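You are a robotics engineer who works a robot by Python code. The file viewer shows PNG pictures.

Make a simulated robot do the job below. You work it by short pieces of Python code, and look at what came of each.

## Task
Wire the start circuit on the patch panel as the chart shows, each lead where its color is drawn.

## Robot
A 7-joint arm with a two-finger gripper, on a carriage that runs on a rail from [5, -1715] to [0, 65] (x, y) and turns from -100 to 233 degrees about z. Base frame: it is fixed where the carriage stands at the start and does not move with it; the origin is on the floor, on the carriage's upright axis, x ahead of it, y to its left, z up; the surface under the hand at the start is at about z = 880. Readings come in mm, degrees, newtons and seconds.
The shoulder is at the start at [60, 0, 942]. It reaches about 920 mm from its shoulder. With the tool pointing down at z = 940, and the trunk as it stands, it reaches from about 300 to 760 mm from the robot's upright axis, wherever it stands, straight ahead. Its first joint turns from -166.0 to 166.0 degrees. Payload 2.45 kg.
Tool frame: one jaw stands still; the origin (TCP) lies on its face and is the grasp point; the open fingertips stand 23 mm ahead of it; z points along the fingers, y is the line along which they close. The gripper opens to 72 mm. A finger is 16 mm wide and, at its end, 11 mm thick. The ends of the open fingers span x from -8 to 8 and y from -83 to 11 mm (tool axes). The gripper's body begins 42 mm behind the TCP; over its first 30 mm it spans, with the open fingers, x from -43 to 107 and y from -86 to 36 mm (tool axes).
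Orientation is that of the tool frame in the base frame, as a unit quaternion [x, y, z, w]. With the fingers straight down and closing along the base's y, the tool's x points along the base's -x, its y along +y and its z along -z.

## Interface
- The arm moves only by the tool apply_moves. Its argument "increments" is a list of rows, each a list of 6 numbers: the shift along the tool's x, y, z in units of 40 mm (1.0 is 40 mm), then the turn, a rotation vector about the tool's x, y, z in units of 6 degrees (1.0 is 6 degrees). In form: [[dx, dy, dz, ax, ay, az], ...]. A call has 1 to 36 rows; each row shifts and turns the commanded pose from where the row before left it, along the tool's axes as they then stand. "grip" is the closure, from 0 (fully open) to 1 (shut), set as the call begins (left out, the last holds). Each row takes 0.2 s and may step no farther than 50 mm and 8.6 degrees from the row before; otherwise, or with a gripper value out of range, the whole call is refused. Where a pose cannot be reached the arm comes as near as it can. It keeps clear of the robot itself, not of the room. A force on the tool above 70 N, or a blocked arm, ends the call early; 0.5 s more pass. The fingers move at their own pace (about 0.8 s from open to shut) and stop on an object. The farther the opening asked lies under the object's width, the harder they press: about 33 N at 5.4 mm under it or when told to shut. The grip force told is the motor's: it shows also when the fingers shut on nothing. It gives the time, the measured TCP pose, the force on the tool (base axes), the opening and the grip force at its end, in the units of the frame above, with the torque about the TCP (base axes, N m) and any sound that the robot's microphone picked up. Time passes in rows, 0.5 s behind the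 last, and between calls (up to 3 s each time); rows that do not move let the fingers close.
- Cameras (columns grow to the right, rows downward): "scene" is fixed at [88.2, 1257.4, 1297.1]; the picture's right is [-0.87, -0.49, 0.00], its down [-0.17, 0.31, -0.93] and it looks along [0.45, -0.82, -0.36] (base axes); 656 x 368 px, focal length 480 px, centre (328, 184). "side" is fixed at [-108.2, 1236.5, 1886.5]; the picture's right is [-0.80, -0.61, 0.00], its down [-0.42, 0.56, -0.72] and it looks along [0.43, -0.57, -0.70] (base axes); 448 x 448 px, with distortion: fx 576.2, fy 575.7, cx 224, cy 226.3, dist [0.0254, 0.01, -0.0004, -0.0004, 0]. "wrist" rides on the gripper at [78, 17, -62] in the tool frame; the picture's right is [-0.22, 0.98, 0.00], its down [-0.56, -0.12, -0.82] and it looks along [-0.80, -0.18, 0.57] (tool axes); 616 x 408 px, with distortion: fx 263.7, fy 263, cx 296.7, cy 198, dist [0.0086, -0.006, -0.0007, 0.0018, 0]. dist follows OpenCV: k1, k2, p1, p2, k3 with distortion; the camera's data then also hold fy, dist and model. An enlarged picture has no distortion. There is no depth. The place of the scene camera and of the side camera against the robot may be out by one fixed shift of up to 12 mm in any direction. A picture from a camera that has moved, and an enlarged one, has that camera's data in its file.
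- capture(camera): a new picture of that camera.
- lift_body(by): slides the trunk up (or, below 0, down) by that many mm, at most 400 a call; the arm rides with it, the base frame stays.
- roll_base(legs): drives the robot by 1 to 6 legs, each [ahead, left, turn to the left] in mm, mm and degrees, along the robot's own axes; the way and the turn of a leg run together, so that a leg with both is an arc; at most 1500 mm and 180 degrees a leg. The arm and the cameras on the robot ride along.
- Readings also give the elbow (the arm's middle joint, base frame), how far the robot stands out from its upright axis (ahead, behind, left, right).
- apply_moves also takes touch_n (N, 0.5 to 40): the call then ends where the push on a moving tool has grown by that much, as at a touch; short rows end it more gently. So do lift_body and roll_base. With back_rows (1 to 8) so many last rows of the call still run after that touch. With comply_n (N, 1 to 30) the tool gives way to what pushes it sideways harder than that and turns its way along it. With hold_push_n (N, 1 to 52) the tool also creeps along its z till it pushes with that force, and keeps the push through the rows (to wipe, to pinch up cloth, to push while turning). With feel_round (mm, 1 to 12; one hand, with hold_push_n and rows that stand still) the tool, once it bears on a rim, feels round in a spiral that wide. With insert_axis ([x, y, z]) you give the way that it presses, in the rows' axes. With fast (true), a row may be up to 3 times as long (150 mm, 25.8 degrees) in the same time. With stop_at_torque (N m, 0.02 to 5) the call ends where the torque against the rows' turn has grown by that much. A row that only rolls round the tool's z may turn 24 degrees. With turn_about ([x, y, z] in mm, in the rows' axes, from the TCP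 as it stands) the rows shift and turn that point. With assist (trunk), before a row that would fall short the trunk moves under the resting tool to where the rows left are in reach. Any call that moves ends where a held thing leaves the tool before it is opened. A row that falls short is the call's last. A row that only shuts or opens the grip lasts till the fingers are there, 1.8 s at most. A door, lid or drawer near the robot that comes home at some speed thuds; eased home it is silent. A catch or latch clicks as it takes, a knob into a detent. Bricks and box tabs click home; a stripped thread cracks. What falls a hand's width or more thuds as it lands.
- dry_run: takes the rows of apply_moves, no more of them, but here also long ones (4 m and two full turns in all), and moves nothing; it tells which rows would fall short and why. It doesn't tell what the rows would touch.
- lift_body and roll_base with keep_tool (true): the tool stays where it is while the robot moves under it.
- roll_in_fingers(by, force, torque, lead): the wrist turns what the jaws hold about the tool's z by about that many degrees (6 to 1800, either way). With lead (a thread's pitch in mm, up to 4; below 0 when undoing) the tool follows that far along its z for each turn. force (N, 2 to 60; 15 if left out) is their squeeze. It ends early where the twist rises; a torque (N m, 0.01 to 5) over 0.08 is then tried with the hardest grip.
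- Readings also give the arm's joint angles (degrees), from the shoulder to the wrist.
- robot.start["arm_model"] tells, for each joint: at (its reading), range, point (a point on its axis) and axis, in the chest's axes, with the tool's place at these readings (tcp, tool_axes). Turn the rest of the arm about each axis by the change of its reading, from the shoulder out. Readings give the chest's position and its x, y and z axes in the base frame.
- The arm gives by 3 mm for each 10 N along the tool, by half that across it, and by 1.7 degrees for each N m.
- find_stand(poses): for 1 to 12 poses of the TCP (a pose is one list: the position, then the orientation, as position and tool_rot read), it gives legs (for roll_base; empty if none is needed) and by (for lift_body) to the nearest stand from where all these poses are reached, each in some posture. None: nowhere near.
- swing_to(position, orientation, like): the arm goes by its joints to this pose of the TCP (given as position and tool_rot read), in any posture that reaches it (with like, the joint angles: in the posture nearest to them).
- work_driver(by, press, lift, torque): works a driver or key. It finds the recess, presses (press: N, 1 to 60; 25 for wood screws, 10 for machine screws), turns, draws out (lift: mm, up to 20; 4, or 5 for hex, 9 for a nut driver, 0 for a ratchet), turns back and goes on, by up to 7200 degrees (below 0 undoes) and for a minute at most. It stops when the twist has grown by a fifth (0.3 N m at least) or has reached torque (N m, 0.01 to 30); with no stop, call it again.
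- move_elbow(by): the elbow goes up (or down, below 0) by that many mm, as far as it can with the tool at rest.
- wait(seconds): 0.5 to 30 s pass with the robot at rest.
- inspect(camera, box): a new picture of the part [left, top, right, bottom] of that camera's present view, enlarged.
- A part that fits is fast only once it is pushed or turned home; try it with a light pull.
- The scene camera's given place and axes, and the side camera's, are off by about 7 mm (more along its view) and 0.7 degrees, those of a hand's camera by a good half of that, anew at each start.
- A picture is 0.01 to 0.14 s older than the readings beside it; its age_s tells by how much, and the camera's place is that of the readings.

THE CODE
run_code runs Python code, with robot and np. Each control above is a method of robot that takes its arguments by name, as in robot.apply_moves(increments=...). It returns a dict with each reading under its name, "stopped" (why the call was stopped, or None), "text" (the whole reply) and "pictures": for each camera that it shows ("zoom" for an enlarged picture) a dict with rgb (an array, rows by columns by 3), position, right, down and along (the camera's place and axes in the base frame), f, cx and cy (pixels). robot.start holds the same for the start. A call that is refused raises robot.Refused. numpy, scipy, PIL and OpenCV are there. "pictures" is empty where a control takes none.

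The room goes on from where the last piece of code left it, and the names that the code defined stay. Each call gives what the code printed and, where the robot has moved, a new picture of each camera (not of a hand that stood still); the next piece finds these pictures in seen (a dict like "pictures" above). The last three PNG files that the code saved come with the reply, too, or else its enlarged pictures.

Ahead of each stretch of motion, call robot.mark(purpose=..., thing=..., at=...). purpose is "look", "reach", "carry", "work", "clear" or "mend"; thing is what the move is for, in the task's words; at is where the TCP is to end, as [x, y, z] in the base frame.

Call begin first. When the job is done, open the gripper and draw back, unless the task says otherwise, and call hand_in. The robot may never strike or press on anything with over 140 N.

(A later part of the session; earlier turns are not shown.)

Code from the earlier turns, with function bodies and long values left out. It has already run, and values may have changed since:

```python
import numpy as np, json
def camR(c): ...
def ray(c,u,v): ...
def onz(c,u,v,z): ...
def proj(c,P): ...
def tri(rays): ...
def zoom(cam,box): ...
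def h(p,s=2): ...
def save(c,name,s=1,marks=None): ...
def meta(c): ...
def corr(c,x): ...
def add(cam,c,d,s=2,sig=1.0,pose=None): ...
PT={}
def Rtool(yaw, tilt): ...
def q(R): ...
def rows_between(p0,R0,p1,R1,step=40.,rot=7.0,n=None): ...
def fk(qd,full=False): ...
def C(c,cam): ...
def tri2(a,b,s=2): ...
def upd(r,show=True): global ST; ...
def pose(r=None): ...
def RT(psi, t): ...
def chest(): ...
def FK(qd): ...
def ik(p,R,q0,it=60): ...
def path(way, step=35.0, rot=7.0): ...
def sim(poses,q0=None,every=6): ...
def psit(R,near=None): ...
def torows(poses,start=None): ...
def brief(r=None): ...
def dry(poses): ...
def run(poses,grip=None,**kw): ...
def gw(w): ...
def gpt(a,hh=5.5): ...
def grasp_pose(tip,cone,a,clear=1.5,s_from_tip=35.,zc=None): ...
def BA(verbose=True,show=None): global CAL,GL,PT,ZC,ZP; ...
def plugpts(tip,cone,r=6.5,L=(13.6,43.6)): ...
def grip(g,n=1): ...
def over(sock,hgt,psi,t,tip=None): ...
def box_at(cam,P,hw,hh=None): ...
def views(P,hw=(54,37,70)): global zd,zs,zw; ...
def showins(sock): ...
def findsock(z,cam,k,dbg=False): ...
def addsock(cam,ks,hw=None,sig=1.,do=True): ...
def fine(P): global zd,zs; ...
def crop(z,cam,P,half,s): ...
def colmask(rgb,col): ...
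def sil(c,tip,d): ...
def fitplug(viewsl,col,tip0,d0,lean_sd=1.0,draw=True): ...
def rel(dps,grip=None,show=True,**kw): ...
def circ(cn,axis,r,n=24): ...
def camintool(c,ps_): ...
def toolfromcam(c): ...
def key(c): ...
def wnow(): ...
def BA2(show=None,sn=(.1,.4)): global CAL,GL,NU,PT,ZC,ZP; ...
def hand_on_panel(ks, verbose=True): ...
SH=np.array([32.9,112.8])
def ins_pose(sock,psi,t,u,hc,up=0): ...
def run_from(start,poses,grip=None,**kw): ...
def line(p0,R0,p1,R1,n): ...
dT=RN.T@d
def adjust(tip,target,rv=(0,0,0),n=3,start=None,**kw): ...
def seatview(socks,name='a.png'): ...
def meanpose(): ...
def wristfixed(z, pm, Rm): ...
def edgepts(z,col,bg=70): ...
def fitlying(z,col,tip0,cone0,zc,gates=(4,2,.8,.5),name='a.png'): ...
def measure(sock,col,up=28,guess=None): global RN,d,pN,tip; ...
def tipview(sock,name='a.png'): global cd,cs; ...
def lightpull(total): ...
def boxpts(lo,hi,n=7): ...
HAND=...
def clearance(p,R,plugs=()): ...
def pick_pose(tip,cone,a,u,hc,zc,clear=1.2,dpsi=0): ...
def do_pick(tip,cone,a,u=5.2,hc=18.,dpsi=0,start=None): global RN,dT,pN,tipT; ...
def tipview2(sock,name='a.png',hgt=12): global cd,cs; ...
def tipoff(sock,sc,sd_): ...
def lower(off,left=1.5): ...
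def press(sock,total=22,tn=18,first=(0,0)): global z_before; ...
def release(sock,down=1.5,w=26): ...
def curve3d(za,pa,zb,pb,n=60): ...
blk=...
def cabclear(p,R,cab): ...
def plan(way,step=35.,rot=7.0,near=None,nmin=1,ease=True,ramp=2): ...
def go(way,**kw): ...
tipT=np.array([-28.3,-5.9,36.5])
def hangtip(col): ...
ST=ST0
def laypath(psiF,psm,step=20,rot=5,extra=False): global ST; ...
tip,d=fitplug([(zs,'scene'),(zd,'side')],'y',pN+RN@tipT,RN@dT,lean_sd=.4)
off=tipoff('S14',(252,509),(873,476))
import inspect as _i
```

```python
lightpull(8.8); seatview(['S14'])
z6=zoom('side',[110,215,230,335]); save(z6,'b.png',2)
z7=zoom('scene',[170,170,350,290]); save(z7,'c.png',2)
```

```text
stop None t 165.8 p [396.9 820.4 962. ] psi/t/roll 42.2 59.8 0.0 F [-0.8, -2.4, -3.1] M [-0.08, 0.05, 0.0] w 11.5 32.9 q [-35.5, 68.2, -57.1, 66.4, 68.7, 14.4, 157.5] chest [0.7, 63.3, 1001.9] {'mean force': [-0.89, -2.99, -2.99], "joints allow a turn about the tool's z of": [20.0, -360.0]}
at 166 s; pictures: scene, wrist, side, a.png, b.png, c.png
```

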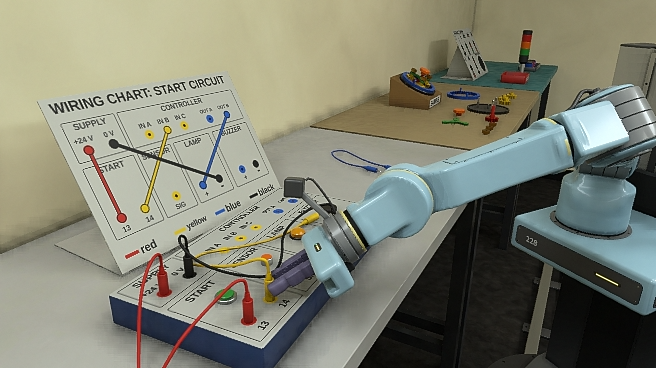

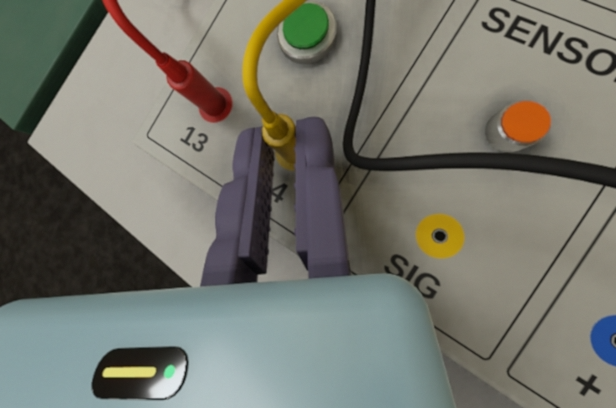

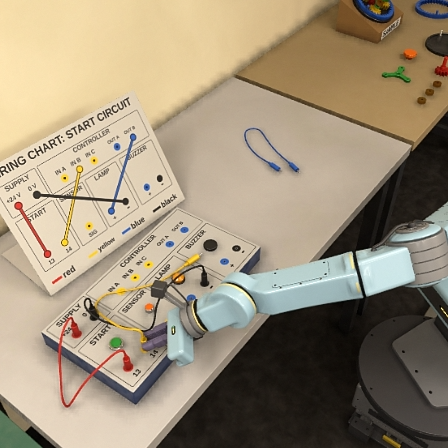

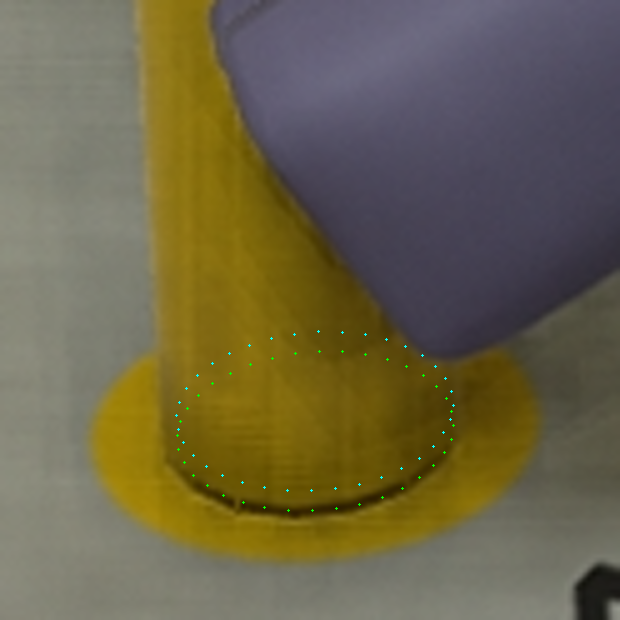

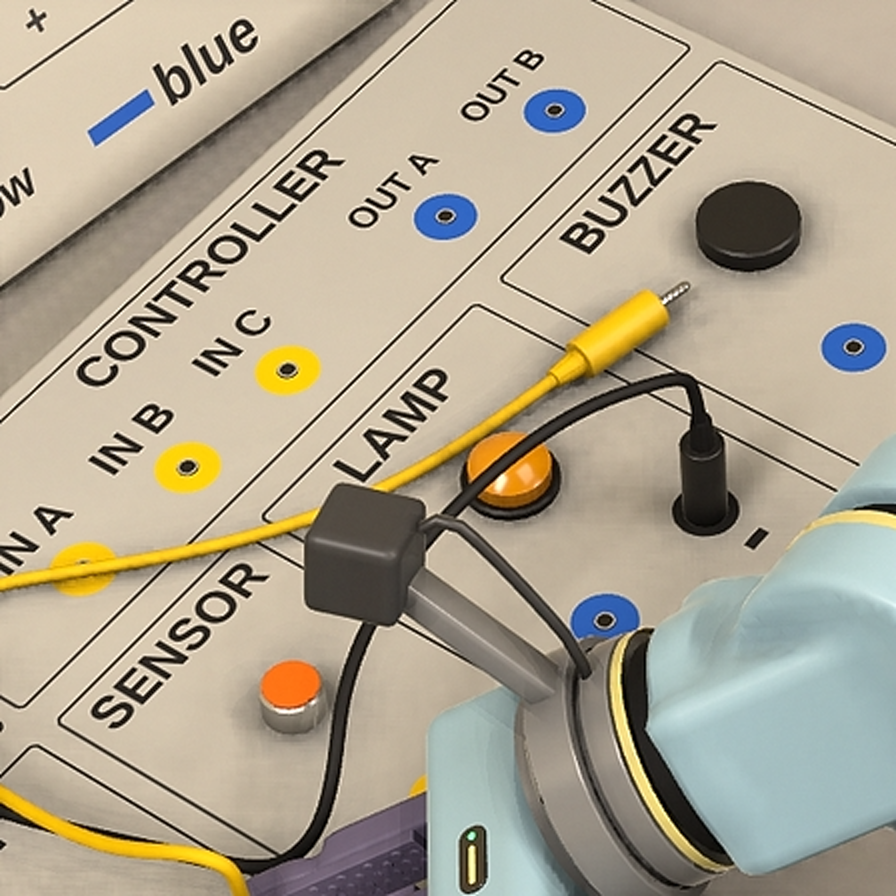

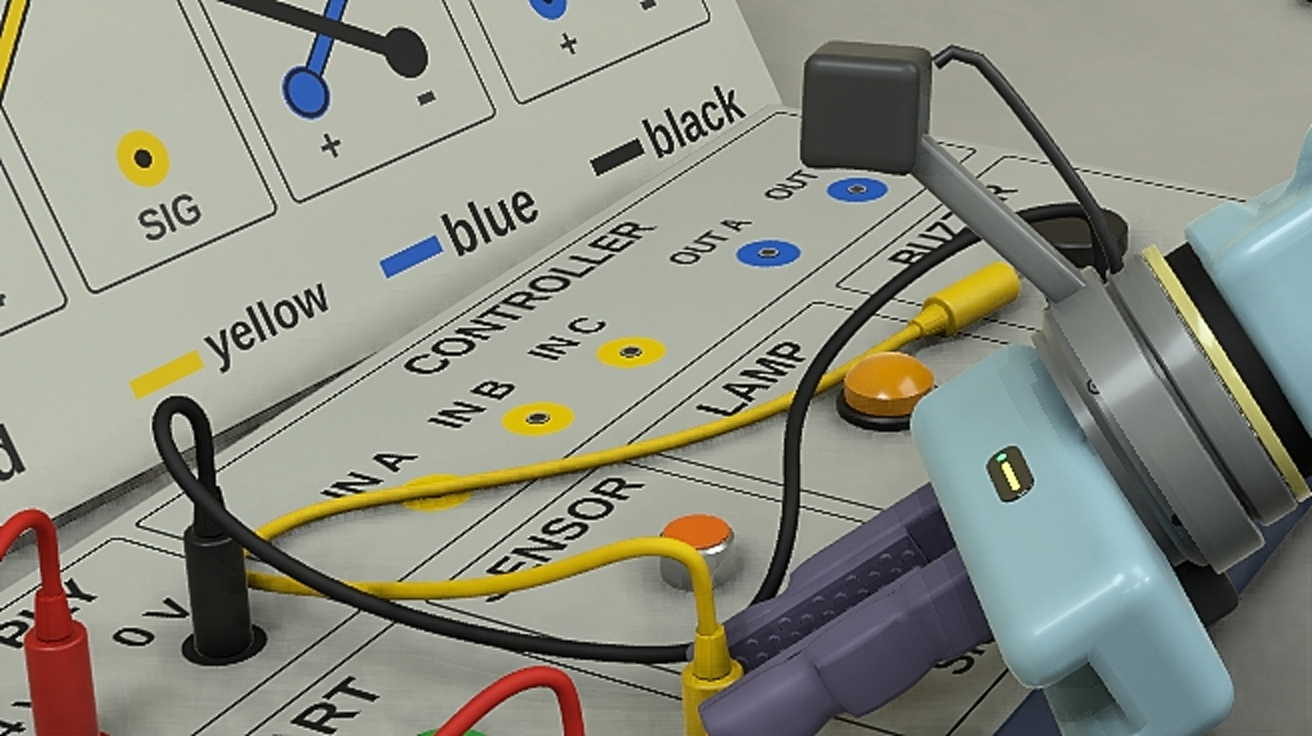

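```python
zc=ZP+6.4
t2=onz(C(z6,'side'),*h((689,286)),zc); c2=onz(C(z6,'side'),*h((552,378)),zc)
print(t2,c2,np.linalg.norm(c2-t2),np.degrees(np.arctan2(*(c2-t2)[[1,0]])))
print(onz(C(z7,'scene'),*h((918,328)),zc))
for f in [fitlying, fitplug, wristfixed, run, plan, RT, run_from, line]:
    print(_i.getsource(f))
print({k:(v.min(0),v.max(0)) for k,v in HAND.items()})
for a in (10,15,20,25,30):
  for hc in (18.5,23):
    pg,psi=pick_pose(t2,c2,a,5.2,hc,zc); R=RT(psi,-a)
    print(a,hc,pg,round(psi),clearance(pg,R,['LM']),cabclear(pg,R,blk), cabclear(pg+[0,0,42],R,blk)['reach'])
```

```text
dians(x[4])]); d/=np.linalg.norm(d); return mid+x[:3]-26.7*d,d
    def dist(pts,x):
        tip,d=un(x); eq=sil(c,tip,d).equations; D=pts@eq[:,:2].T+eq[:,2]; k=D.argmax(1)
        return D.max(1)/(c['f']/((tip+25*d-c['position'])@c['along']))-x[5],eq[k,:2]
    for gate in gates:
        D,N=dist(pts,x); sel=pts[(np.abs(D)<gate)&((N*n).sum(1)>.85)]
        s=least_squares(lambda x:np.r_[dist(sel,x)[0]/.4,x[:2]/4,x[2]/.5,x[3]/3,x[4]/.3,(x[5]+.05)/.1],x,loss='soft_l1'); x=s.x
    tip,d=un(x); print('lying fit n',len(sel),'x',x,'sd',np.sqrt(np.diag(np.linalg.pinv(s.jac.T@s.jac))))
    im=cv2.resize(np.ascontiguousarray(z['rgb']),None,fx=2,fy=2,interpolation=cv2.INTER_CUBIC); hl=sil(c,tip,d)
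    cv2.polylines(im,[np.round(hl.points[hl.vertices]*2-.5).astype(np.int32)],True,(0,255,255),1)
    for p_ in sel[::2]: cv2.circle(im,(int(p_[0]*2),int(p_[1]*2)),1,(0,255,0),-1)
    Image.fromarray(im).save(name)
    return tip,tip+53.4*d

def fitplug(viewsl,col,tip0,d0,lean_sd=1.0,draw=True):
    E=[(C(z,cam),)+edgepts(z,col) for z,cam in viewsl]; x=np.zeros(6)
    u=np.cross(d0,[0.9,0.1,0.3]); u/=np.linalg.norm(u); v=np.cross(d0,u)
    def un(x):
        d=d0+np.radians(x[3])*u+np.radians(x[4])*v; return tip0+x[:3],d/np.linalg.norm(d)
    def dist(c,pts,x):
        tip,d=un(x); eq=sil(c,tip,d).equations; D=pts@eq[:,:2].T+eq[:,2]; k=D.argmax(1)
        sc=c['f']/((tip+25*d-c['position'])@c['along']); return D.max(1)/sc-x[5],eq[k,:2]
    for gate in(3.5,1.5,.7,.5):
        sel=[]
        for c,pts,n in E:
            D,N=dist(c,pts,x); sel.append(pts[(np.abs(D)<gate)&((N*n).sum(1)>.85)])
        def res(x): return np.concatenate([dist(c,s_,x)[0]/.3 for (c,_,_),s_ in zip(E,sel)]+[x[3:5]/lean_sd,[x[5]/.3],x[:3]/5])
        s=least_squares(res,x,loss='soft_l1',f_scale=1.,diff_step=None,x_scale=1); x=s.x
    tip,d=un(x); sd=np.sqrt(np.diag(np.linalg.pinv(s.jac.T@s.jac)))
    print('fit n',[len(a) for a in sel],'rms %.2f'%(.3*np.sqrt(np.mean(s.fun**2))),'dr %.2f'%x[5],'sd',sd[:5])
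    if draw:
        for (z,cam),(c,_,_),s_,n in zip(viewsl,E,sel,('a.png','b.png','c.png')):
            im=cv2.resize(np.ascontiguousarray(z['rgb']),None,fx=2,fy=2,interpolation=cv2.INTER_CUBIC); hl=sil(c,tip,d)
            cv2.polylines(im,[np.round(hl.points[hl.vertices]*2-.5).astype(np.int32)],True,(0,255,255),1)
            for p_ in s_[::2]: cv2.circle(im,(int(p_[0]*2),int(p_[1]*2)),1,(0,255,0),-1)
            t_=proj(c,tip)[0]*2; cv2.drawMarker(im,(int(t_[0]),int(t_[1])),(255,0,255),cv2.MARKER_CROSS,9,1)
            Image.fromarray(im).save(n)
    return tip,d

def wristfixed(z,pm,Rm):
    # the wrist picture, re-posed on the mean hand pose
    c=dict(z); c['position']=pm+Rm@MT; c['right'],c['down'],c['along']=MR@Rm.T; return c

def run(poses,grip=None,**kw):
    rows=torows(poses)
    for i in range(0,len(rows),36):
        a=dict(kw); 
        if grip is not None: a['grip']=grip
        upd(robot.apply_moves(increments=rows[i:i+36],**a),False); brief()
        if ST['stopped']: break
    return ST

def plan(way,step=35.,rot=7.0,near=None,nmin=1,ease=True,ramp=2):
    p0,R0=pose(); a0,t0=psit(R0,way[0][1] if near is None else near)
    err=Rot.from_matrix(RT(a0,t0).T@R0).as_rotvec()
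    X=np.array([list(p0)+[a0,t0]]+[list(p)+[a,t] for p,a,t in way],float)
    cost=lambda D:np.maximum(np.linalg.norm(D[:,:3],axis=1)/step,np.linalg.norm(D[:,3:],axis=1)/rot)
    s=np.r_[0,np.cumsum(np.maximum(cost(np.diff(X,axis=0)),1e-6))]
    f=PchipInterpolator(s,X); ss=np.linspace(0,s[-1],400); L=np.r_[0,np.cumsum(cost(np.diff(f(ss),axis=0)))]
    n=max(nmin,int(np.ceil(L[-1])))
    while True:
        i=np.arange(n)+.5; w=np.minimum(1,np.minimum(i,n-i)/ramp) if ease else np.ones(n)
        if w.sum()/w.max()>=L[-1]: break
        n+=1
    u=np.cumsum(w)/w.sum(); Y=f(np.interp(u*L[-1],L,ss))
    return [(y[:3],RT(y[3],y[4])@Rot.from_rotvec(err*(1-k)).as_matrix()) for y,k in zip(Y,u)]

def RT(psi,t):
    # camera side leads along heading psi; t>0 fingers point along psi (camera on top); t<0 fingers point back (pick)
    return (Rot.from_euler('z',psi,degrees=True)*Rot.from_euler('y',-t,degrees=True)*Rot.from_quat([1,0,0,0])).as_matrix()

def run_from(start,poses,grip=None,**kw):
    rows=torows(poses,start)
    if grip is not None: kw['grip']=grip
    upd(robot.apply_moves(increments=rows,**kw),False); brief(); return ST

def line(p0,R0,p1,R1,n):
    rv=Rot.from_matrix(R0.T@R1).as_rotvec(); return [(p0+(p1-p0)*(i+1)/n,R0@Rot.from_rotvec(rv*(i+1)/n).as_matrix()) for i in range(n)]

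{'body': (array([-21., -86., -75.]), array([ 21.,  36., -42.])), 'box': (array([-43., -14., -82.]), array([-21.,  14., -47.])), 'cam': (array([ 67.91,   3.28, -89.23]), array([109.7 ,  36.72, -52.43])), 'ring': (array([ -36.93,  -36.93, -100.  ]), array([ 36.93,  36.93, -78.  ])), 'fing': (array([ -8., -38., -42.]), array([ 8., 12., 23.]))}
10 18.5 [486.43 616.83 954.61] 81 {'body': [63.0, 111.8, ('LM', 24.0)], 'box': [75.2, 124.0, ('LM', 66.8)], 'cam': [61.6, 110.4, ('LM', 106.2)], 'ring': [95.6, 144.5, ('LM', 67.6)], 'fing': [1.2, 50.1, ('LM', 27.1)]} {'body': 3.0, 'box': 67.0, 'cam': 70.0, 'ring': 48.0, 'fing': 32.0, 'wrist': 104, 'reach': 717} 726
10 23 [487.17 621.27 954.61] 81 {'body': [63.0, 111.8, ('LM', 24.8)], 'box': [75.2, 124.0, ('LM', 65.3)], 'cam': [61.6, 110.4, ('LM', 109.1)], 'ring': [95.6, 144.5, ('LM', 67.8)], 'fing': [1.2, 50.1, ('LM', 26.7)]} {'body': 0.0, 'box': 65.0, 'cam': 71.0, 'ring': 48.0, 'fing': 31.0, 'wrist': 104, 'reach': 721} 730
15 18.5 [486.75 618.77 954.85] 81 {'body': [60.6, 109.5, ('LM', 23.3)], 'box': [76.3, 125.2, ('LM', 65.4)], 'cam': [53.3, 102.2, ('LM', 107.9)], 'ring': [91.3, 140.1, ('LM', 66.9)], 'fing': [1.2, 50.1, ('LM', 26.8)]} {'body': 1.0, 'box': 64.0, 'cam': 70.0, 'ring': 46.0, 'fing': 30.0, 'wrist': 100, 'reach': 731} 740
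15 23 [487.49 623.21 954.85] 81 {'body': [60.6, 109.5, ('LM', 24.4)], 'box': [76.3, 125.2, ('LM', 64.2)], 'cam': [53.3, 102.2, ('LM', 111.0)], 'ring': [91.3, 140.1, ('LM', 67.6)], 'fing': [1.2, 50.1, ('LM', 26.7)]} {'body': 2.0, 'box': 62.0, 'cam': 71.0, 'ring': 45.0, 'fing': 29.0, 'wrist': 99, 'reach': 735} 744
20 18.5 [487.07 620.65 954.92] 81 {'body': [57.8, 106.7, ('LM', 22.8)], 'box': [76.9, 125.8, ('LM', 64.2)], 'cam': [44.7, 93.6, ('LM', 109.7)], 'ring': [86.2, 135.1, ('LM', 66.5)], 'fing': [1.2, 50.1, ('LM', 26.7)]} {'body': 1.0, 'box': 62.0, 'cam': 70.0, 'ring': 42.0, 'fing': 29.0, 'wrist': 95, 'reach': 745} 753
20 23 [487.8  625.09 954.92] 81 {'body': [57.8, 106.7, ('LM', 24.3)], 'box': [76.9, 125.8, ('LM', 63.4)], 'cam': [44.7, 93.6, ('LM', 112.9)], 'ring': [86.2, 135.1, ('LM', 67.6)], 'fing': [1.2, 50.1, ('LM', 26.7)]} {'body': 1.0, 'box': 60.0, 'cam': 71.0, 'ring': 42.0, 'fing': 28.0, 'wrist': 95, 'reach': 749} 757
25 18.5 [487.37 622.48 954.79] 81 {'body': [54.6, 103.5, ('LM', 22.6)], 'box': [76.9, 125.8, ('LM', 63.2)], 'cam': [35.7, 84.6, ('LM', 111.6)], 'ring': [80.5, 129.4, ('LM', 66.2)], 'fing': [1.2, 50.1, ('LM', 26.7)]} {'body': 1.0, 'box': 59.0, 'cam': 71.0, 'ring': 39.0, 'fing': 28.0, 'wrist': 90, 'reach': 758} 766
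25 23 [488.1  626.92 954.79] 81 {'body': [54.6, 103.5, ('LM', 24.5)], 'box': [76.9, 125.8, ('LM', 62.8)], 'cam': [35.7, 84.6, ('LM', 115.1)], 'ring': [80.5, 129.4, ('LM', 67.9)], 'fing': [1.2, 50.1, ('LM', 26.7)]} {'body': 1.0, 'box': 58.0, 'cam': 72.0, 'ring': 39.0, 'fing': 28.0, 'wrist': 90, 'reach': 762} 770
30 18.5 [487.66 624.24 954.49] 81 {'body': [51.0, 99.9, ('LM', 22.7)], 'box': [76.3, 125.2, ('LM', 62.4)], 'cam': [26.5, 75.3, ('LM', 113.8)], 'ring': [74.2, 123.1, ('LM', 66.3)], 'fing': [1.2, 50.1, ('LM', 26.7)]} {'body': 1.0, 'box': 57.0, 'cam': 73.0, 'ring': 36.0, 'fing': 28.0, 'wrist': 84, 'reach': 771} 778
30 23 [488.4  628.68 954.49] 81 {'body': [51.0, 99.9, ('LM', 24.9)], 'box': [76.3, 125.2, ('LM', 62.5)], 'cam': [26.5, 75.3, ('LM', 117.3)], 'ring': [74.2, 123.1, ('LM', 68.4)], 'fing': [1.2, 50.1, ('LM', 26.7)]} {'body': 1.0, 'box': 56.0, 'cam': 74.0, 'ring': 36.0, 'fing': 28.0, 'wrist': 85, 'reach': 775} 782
at 166 s; pictures: none, as the robot has not moved
```

```python
print(t2,c2,np.linalg.norm(c2-t2),np.degrees(np.arctan2(*(c2-t2)[[1,0]])))
print(onz(C(z7,'scene'),*h((918,328)),zc))
print(blk[::max(1,len(blk)//14)].round(0))
for a,hc,dp in ((15,26,0),(15,26,10),(17,25,10),(17,25,15),(19,24,15),(19,24,20),(20,23,20)):
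    pg,psi=pick_pose(t2,c2,a,5.2,hc,zc,dpsi=dp); R=RT(psi,-a); Wc=pg-R[:,2]*181.6
    tt=np.radians(90-a)
    print(a,hc,dp,pg,round(psi),clearance(pg,R,['LM'])['body'],cabclear(pg,R,blk),'reach@1100',round(np.linalg.norm(Wc-[*SH,1100])),'box',round(hc-43*np.sin(tt)+70.5*np.cos(tt),1))
```

```text
[473.14 582.87 935.77] [481.85 635.33 935.77] 53.176876741502625 80.58174648664527
[481.21 634.06 935.77]
[[419. 642. 969.]
 [427. 660. 993.]
 [434. 688. 995.]
 [436. 713. 995.]
 [433. 741. 997.]
 [431. 764. 990.]
 [416. 789. 991.]
 [411. 802. 971.]
 [420. 818. 957.]
 [443. 828. 954.]
 [466. 837. 954.]
 [484. 848. 961.]
 [502. 859. 971.]
 [522. 864. 981.]
 [536. 856. 997.]]
15 26 0 [487.98 626.16 954.85] 81 [60.6, 109.5, ('LM', 25.2)] {'body': 1.0, 'box': 61.0, 'cam': 71.0, 'ring': 45.0, 'fing': 28.0, 'wrist': 99, 'reach': 738} reach@1100 727 box 2.7
15 26 10 [488.79 627.57 954.85] 91 [60.6, 109.5, ('LM', 22.4)] {'body': 1.0, 'box': 63.0, 'cam': 57.0, 'ring': 41.0, 'fing': 28.0, 'wrist': 96, 'reach': 735} reach@1100 724 box 2.7
17 25 10 [488.62 627.36 954.9 ] 91 [59.6, 108.4, ('LM', 21.8)] {'body': 2.0, 'box': 62.0, 'cam': 56.0, 'ring': 40.0, 'fing': 27.0, 'wrist': 94, 'reach': 739} reach@1100 728 box 4.5
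17 25 15 [488.86 628.22 954.9 ] 96 [59.6, 108.4, ('LM', 20.2)] {'body': 1.0, 'box': 63.0, 'cam': 48.0, 'ring': 38.0, 'fing': 27.0, 'wrist': 93, 'reach': 737} reach@1100 726 box 4.5
19 24 15 [488.62 628.   954.92] 96 [58.4, 107.3, ('LM', 19.3)] {'body': 1.0, 'box': 62.0, 'cam': 48.0, 'ring': 36.0, 'fing': 26.0, 'wrist': 90, 'reach': 740} reach@1100 730 box 6.3
19 24 20 [488.71 628.94 954.92] 101 [58.4, 107.3, ('LM', 18.4)] {'body': 2.0, 'box': 63.0, 'cam': 40.0, 'ring': 35.0, 'fing': 26.0, 'wrist': 88, 'reach': 737} reach@1100 727 box 6.3
20 23 20 [488.47 628.33 954.92] 101 [57.8, 106.7, ('LM', 17.8)] {'body': 2.0, 'box': 62.0, 'cam': 39.0, 'ring': 34.0, 'fing': 26.0, 'wrist': 87, 'reach': 739} reach@1100 728 box 6.7
at 166 s; pictures: none, as the robot has not moved
```

```python
a_y=17; hc_y=25; dp_y=10
pg,psi=pick_pose(t2,c2,a_y,5.2,hc_y,zc,dpsi=dp_y)
w0=release('S14',down=1.2,w=21)
ok=go(w0)
if ok:
    upd(robot.lift_body(by=100),False); brief()
    p,R=pose()
    way=[(np.array([430,700,1085.]),66,25),(pg+[-2,4,75],psi-2,-a_y+3),(pg+[0,0,42],psi,-a_y),(pg,psi,-a_y)]
    ps=plan(way); print(len(ps),robot.dry_run(increments=torows(ps)[:36])['text'])
```

```text
stop None t 166.3 p [397.5 820.8 961.5] psi/t/roll 41.9 59.7 0.1 F [1.7, -2.3, -1.7] M [-0.06, 0.01, -0.02] w 20.5 0.1 q [-35.7, 68.5, -57.8, 66.3, 68.2, 15.1, 158.1] chest [0.8, 63.2, 1002.0] {"joints allow a turn about the tool's z of": [20.0, -360.0]}
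2 every row is in reach
stop None t 167.3 p [ 373.3  796.2 1016.5] psi/t/roll 42.3 57.1 -0.2 F [0.0, 0.2, -0.4] M [-0.02, 0.0, 0.03] w 20.5 0.0 q [-40.2, 61.3, -61.0, 73.2, 63.3, 21.0, 156.6] chest [0.8, 63.6, 1002.0] {"joints allow a turn about the tool's z of": [20.0, -360.0]}
stop None t 169.1 p [ 375.1  796.3 1115.2] psi/t/roll 42.1 57.1 -0.2 F [-0.6, -0.6, -0.2] M [0.0, 0.02, 0.0] w 20.5 0.0 q [-40.3, 61.5, -61.5, 73.2, 63.7, 21.4, 156.4] chest [-0.3, 63.9, 1100.3] {}
17 every row is in reach
at 169 s; pictures: scene, wrist, side
```

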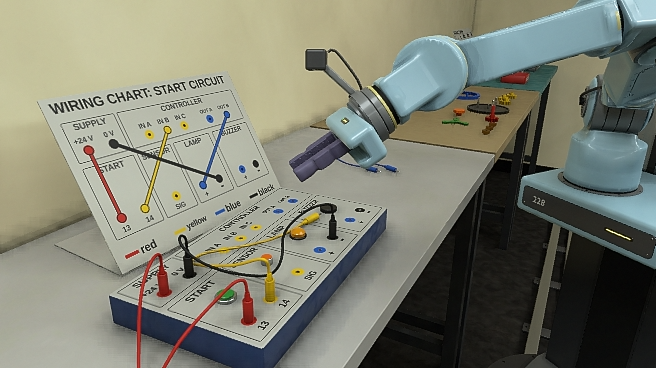

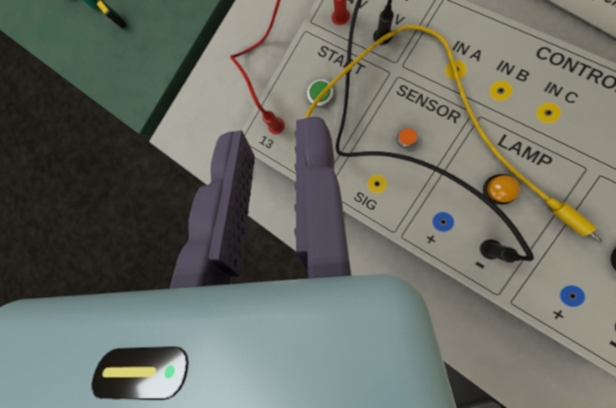

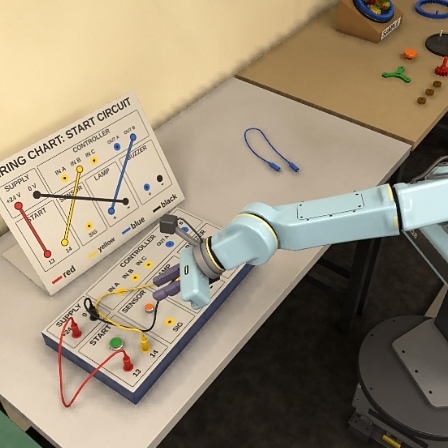

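```python
robot.mark(purpose='reach',thing='second plug of the yellow lead',at=[float(v) for v in pg])
ps=plan(way[:3]); print(len(ps),robot.dry_run(increments=torows(ps)[:36])['text'])
run(ps,grip=gw(27))
pN,RN,_,_=meanpose(); z1=zoom('wrist',[170,0,420,170]); t2n,c2n=fitlying(wristfixed(z1,pN,RN),'y',t2,c2,zc); print(t2n,c2n,t2,c2)
```

```text
16 every row is in reach
stop None t 172.8 p [486.8 624.5 999.1] psi/t/roll 90.2 -16.7 -0.1 F [0.7, -0.4, -0.4] M [-0.02, 0.01, -0.01] w 26.4 0.0 q [-3.2, 75.4, -44.2, 27.7, -9.2, 117.0, 91.2] chest [-0.2, 63.8, 1100.3] {"joints allow a turn about the tool's z of": [90.0, -270.0]}
lying fit n 200 x [-0.36 -0.66  0.69  1.08 -0.16 -0.07] sd [0.16 0.65 0.63 0.23 0.34 0.07]
[473.27 582.02 936.52] [481.01 634.85 936.38] [473.14 582.87 935.77] [481.85 635.33 935.77]
at 173 s; pictures: scene, wrist, side, a.png
```

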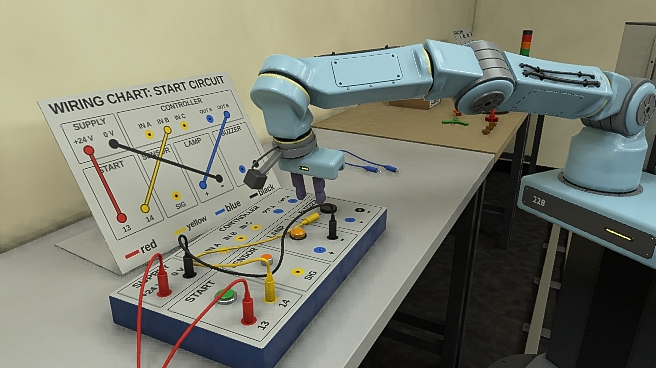

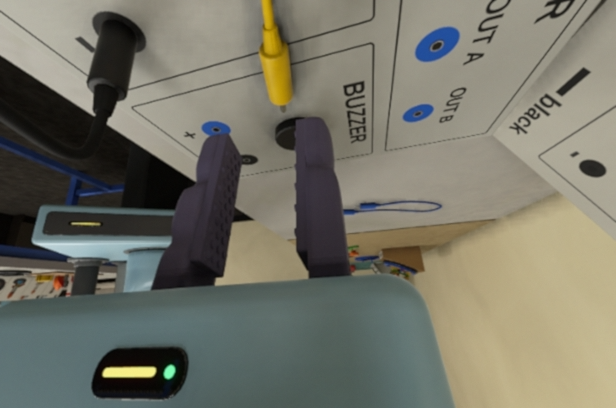

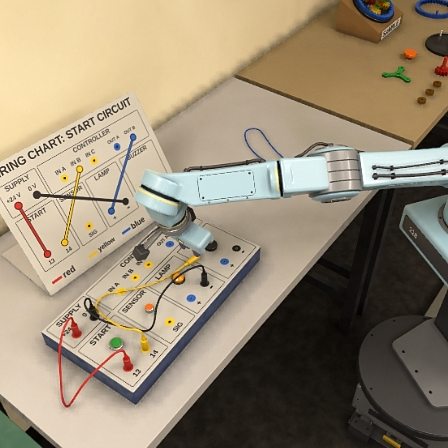

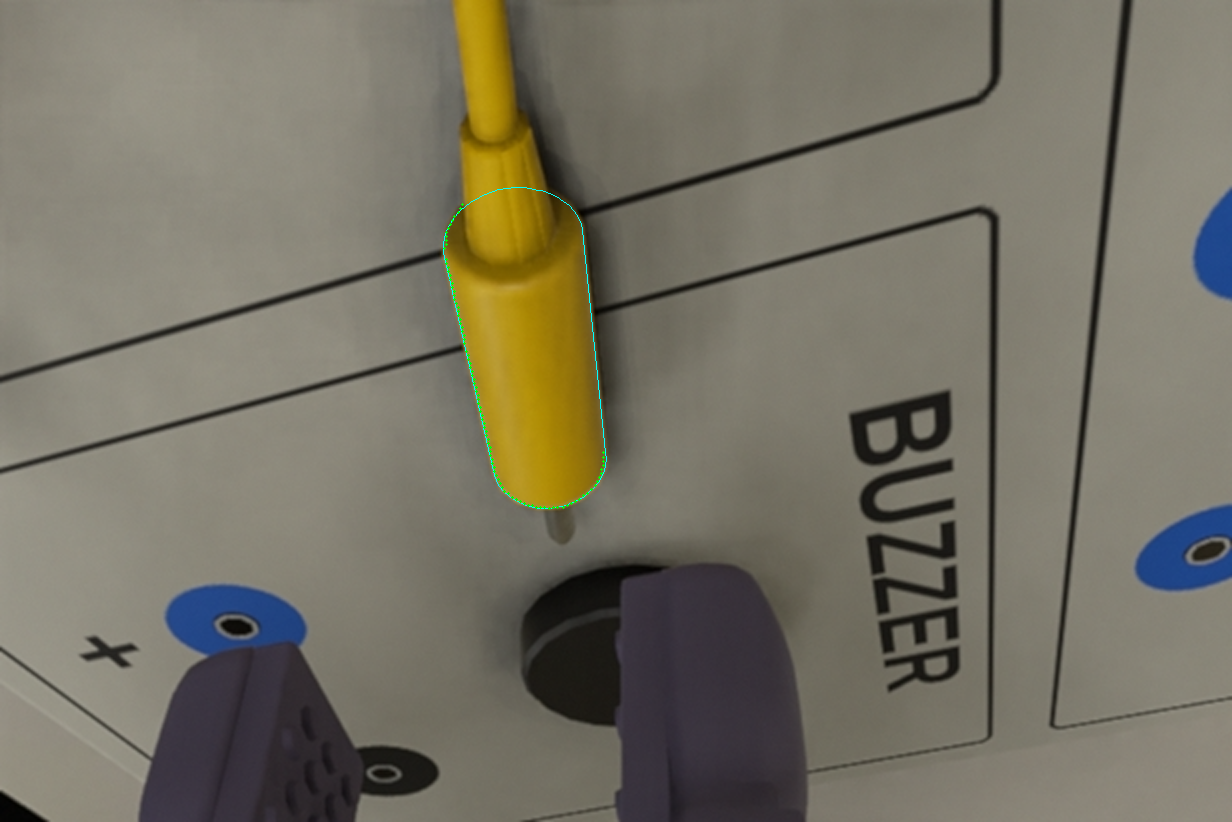

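```python
t2,c2=t2n,c2n
pg,psi=pick_pose(t2,c2,a_y,5.2,hc_y,(t2[2]+c2[2])/2,clear=1.3,dpsi=9); R1=RT(psi,-a_y)
txt=robot.dry_run(increments=torows(line(pN,RN,pg,R1,6),(pN,RN)))['text']; print(pN,psit(RN),pg,txt)
if txt.startswith('every'):
    print(do_pick(t2,c2,a_y,hc=hc_y,dpsi=9))
    z1=zoom('wrist',[170,20,420,190]); save(z1,'a.png',2)
    fine(pg); save(zs,'b.png',2)
```

```text
[486.83 624.33 998.45] (np.float64(90.28541590717634), np.float64(-16.634808313903097)) [487.96 626.74 955.59] every row is in reach
[487.96 626.74 955.59] 90.66668758024092 {'body': [60.2, 109.1], 'box': [77.3, 126.2], 'cam': [50.6, 99.5], 'ring': [90.0, 138.9], 'fing': [1.9, 50.8]}
stop None t 175.0 p [488.7 627.2 957. ] psi/t/roll 90.7 -17.1 0.1 F [-0.4, 0.5, 0.3] M [-0.01, 0.06, 0.0] w 26.4 0.2 q [-2.7, 79.1, -43.4, 26.3, -7.3, 113.4, 94.0] chest [-0.3, 63.8, 1100.3] {"joints allow a turn about the tool's z of": [90.0, -280.0]}
stop None t 175.7 p [488.7 627.1 957. ] psi/t/roll 90.7 -17.1 0.1 F [0.1, 0.8, 1.1] M [0.02, 0.02, -0.05] w 11.2 32.7 q [-2.7, 79.1, -43.4, 26.3, -7.3, 113.5, 94.0] chest [-0.3, 63.8, 1100.3] {'mean force': [0.05, -0.03, 0.41], "joints allow a turn about the tool's z of": [90.0, -280.0]}
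tipT [-37.03  -5.9   31.25] dT [ 0.96  0.   -0.29]
True
at 176 s; pictures: scene, wrist, side, a.png, b.png
```

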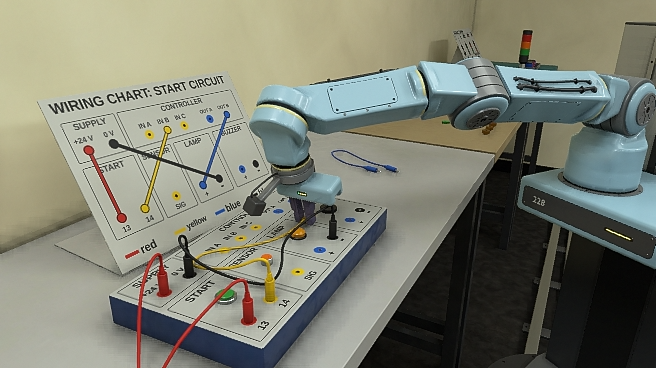

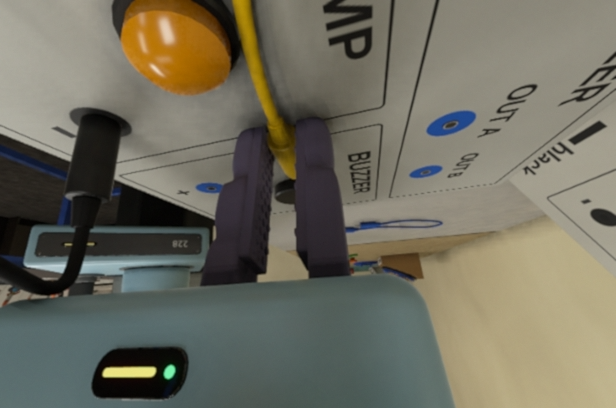

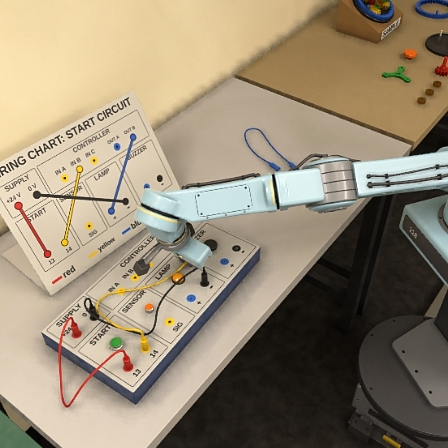

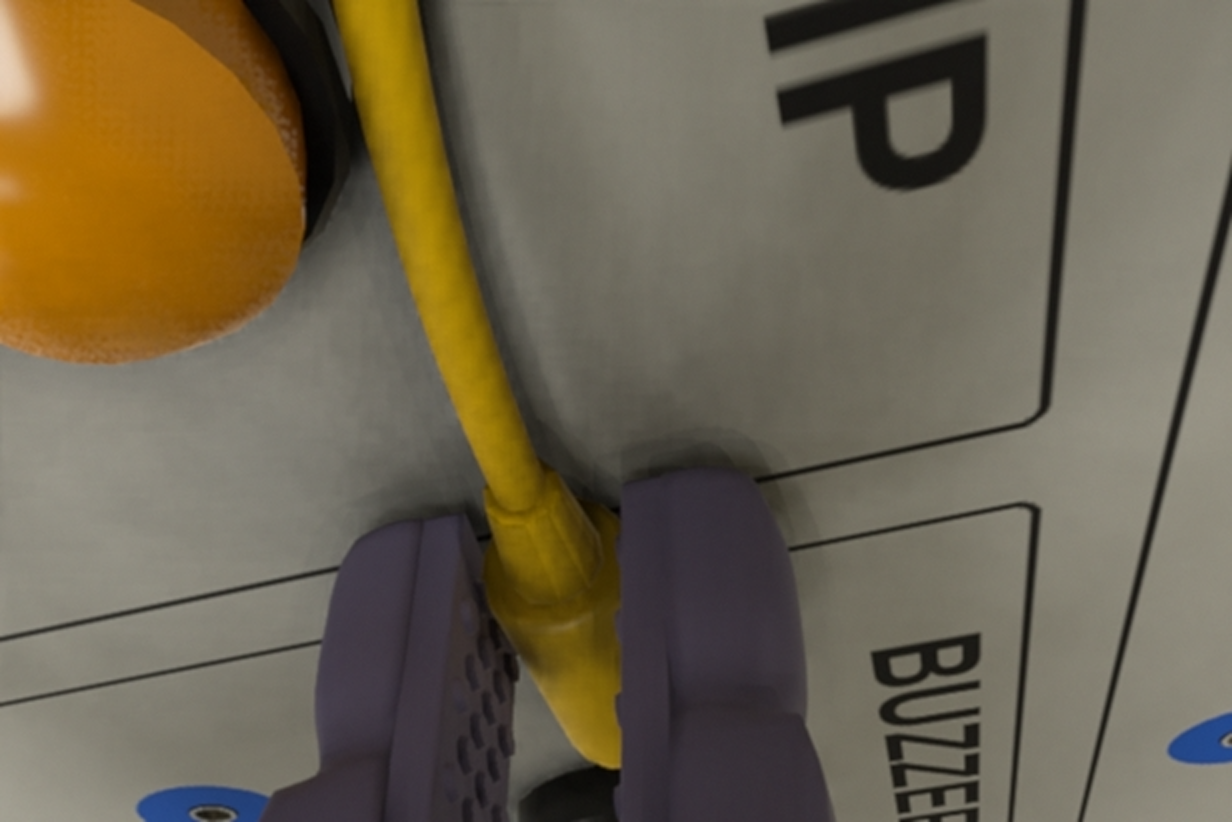

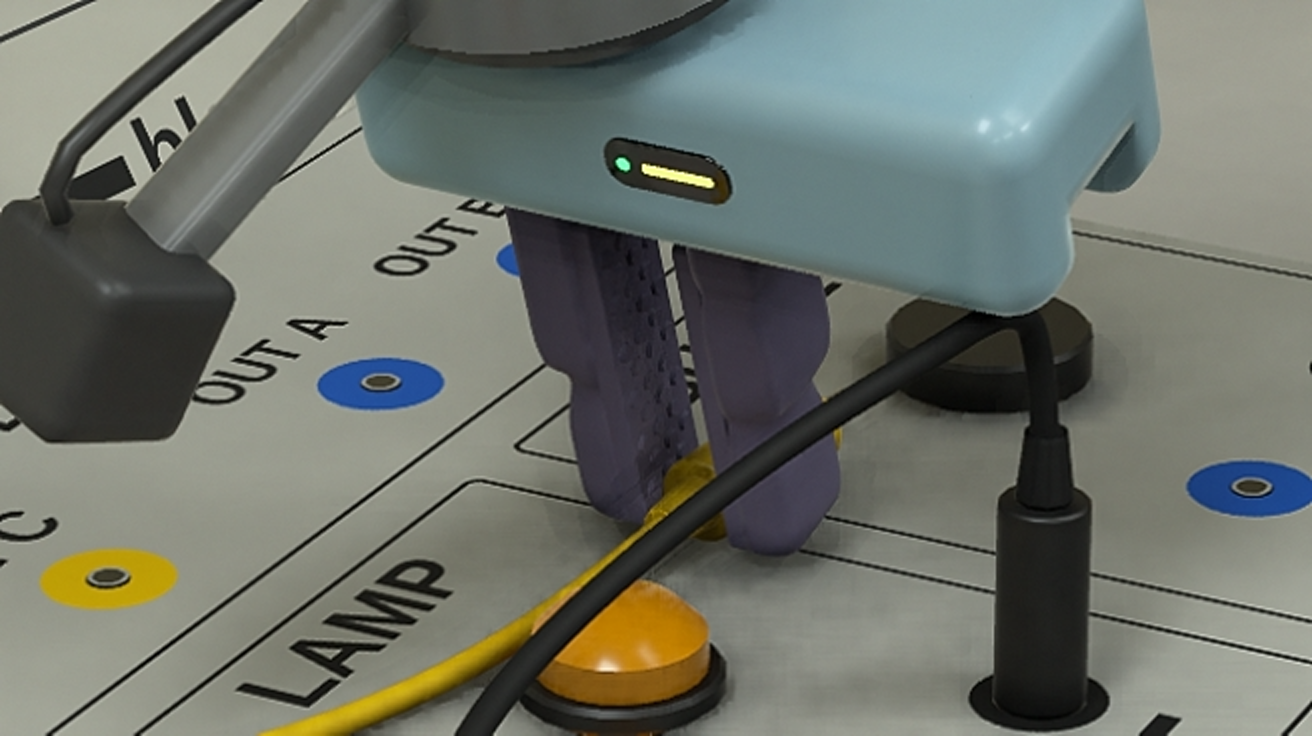

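```python
for ps_ in (60,70,75,80,85,90):
    R=RT(ps_,73); p=over('INB',-13.3,ps_,73)
    print(ps_,p,clearance(p,R,['LM']),cabclear(p,R,blk))
p,R=pose()
for ps_ in (75,80,85):
    ph=over('INB',14,ps_,73)
    way=[(p+[0,-1,45],90,-12),(np.array([510,650,1045.]),(90+ps_)/2,25),(ph+[-4,-10,35],ps_,66),(ph,ps_,73),(ph-[0,0,30],ps_,73)]
    ps=plan(way); print(ps_,len(ps),robot.dry_run(increments=torows(ps)[:36])['text'])
    print(min(min(v[0] for v in clearance(q,Rq).values()) for q,Rq in ps[2:-3]), min(cabclear(q,Rq,blk)['body'] for q,Rq in ps[2:]), [round((q+Rq@tipT)[2]-ZP) for q,Rq in ps])
```

```text
60 [542.7  701.44 960.62] {'body': [23.5, 72.3, ('LM', 28.6)], 'box': [3.9, 52.7, ('LM', 61.3)], 'cam': [117.8, 166.6, ('LM', 127.8)], 'ring': [18.7, 67.6, ('LM', 40.4)], 'fing': [16.9, 65.7, ('LM', 74.5)]} {'body': 2.0, 'box': 70.0, 'cam': 109.0, 'ring': 43.0, 'fing': 59.0, 'wrist': 57, 'reach': 609}
70 [546.14 700.97 960.62] {'body': [23.5, 72.3, ('LM', 18.3)], 'box': [3.9, 52.7, ('LM', 79.8)], 'cam': [117.8, 166.6, ('LM', 136.3)], 'ring': [18.7, 67.6, ('LM', 58.8)], 'fing': [16.9, 65.7, ('LM', 76.9)]} {'body': 14.0, 'box': 87.0, 'cam': 119.0, 'ring': 62.0, 'fing': 66.0, 'wrist': 82, 'reach': 622}
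75 [547.88 700.96 960.62] {'body': [23.5, 72.3, ('LM', 20.1)], 'box': [3.9, 52.7, ('LM', 89.4)], 'cam': [117.8, 166.6, ('LM', 140.9)], 'ring': [18.7, 67.6, ('LM', 68.6)], 'fing': [16.9, 65.7, ('LM', 79.5)]} {'body': 20.0, 'box': 96.0, 'cam': 124.0, 'ring': 70.0, 'fing': 71.0, 'wrist': 94, 'reach': 631}
80 [549.62 701.11 960.62] {'body': [23.5, 72.3, ('LM', 26.6)], 'box': [3.9, 52.7, ('LM', 98.5)], 'cam': [117.8, 166.6, ('LM', 145.7)], 'ring': [18.7, 67.6, ('LM', 76.6)], 'fing': [16.9, 65.7, ('LM', 82.8)]} {'body': 26.0, 'box': 105.0, 'cam': 130.0, 'ring': 78.0, 'fing': 76.0, 'wrist': 107, 'reach': 641}
85 [551.33 701.4  960.62] {'body': [23.5, 72.3, ('LM', 34.7)], 'box': [3.9, 52.7, ('LM', 106.7)], 'cam': [117.8, 166.6, ('LM', 150.7)], 'ring': [18.7, 67.6, ('LM', 85.0)], 'fing': [16.9, 65.7, ('LM', 86.8)]} {'body': 32.0, 'box': 112.0, 'cam': 135.0, 'ring': 86.0, 'fing': 80.0, 'wrist': 119, 'reach': 653}
90 [553.02 701.84 960.62] {'body': [23.5, 72.3, ('LM', 42.0)], 'box': [3.9, 52.7, ('LM', 114.0)], 'cam': [117.8, 166.6, ('LM', 155.7)], 'ring': [18.7, 67.6, ('LM', 93.6)], 'fing': [16.9, 65.7, ('LM', 91.4)]} {'body': 37.0, 'box': 118.0, 'cam': 140.0, 'ring': 95.0, 'fing': 83.0, 'wrist': 131, 'reach': 666}
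75 17 every row is in reach
60.6 20.0 [17, 41, 58, 66, 70, 72, 73, 71, 69, 65, 62, 58, 52, 46, 18, -7, -16]
80 17 every row is in reach
60.5 26.0 [17, 40, 58, 66, 70, 72, 73, 71, 69, 65, 62, 57, 52, 45, 18, -7, -16]
85 17 every row is in reach
60.4 32.0 [17, 40, 58, 66, 70, 72, 73, 71, 68, 65, 62, 57, 52, 45, 18, -7, -16]
at 176 s; pictures: scene, wrist, side
```

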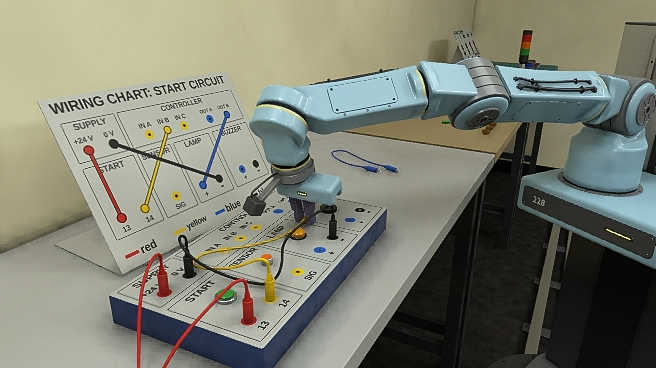

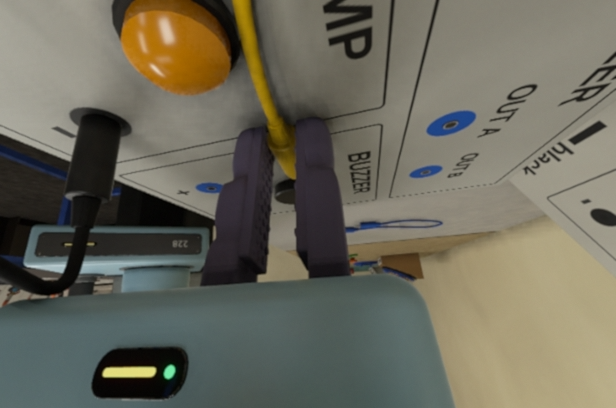

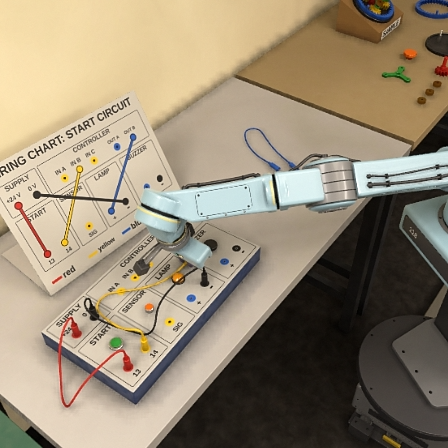

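```python
ps_=78; ph=over('INB',15,ps_,73); p,R=pose()
robot.mark(purpose='carry',thing='second plug of the yellow lead to IN B',at=[float(v) for v in ph])
way=[(p+[0,-1,45],90,-12),(np.array([510,650,1050.]),84,25),(ph+[-4,-10,35],ps_,66),(ph,ps_,73)]
if go(way):
    pN,RN,nu=hand_on_panel(['INA','INB','INC','SIG','V0','LP','S14'])
    fine(PT['INB']+[0,0,35]); tp,dd=fitplug([(zs,'scene'),(zd,'side')],'y',pN+RN@tipT,RN@dT,lean_sd=2.0); print(tp-PT['INB'],dd,RN.T@(tp-pN),RN.T@dd)
```

```text
16 every row is in reach
stop None t 179.4 p [547.6 702.  988.8] psi/t/roll 77.9 72.4 0.1 F [-0.5, 0.4, -0.3] M [0.0, -0.03, -0.01] w 11.2 32.9 q [16.9, 63.7, 3.1, 71.5, 107.2, 46.1, 26.1] chest [-0.3, 63.8, 1100.3] {"joints allow a turn about the tool's z of": [230.0, -210.0]}
sockets ['SIG'] nu [ 0.05 -0.01  0.04  0.07  0.38  0.05] res [0.1 0.4] tool [547.31 701.1  989.13] (np.float64(77.99448528084497), np.float64(72.46828881261548))
fit n [162, 103] rms 0.11 dr -0.11 sd [0.25 0.24 0.1  0.65 0.6 ]
[-2.07  1.51 12.93] [ 0.03 -0.01  1.  ] [-38.51  -6.68  33.53] [ 0.95  0.03 -0.3 ]
at 179 s; pictures: scene, wrist, side, a.png, b.png
```

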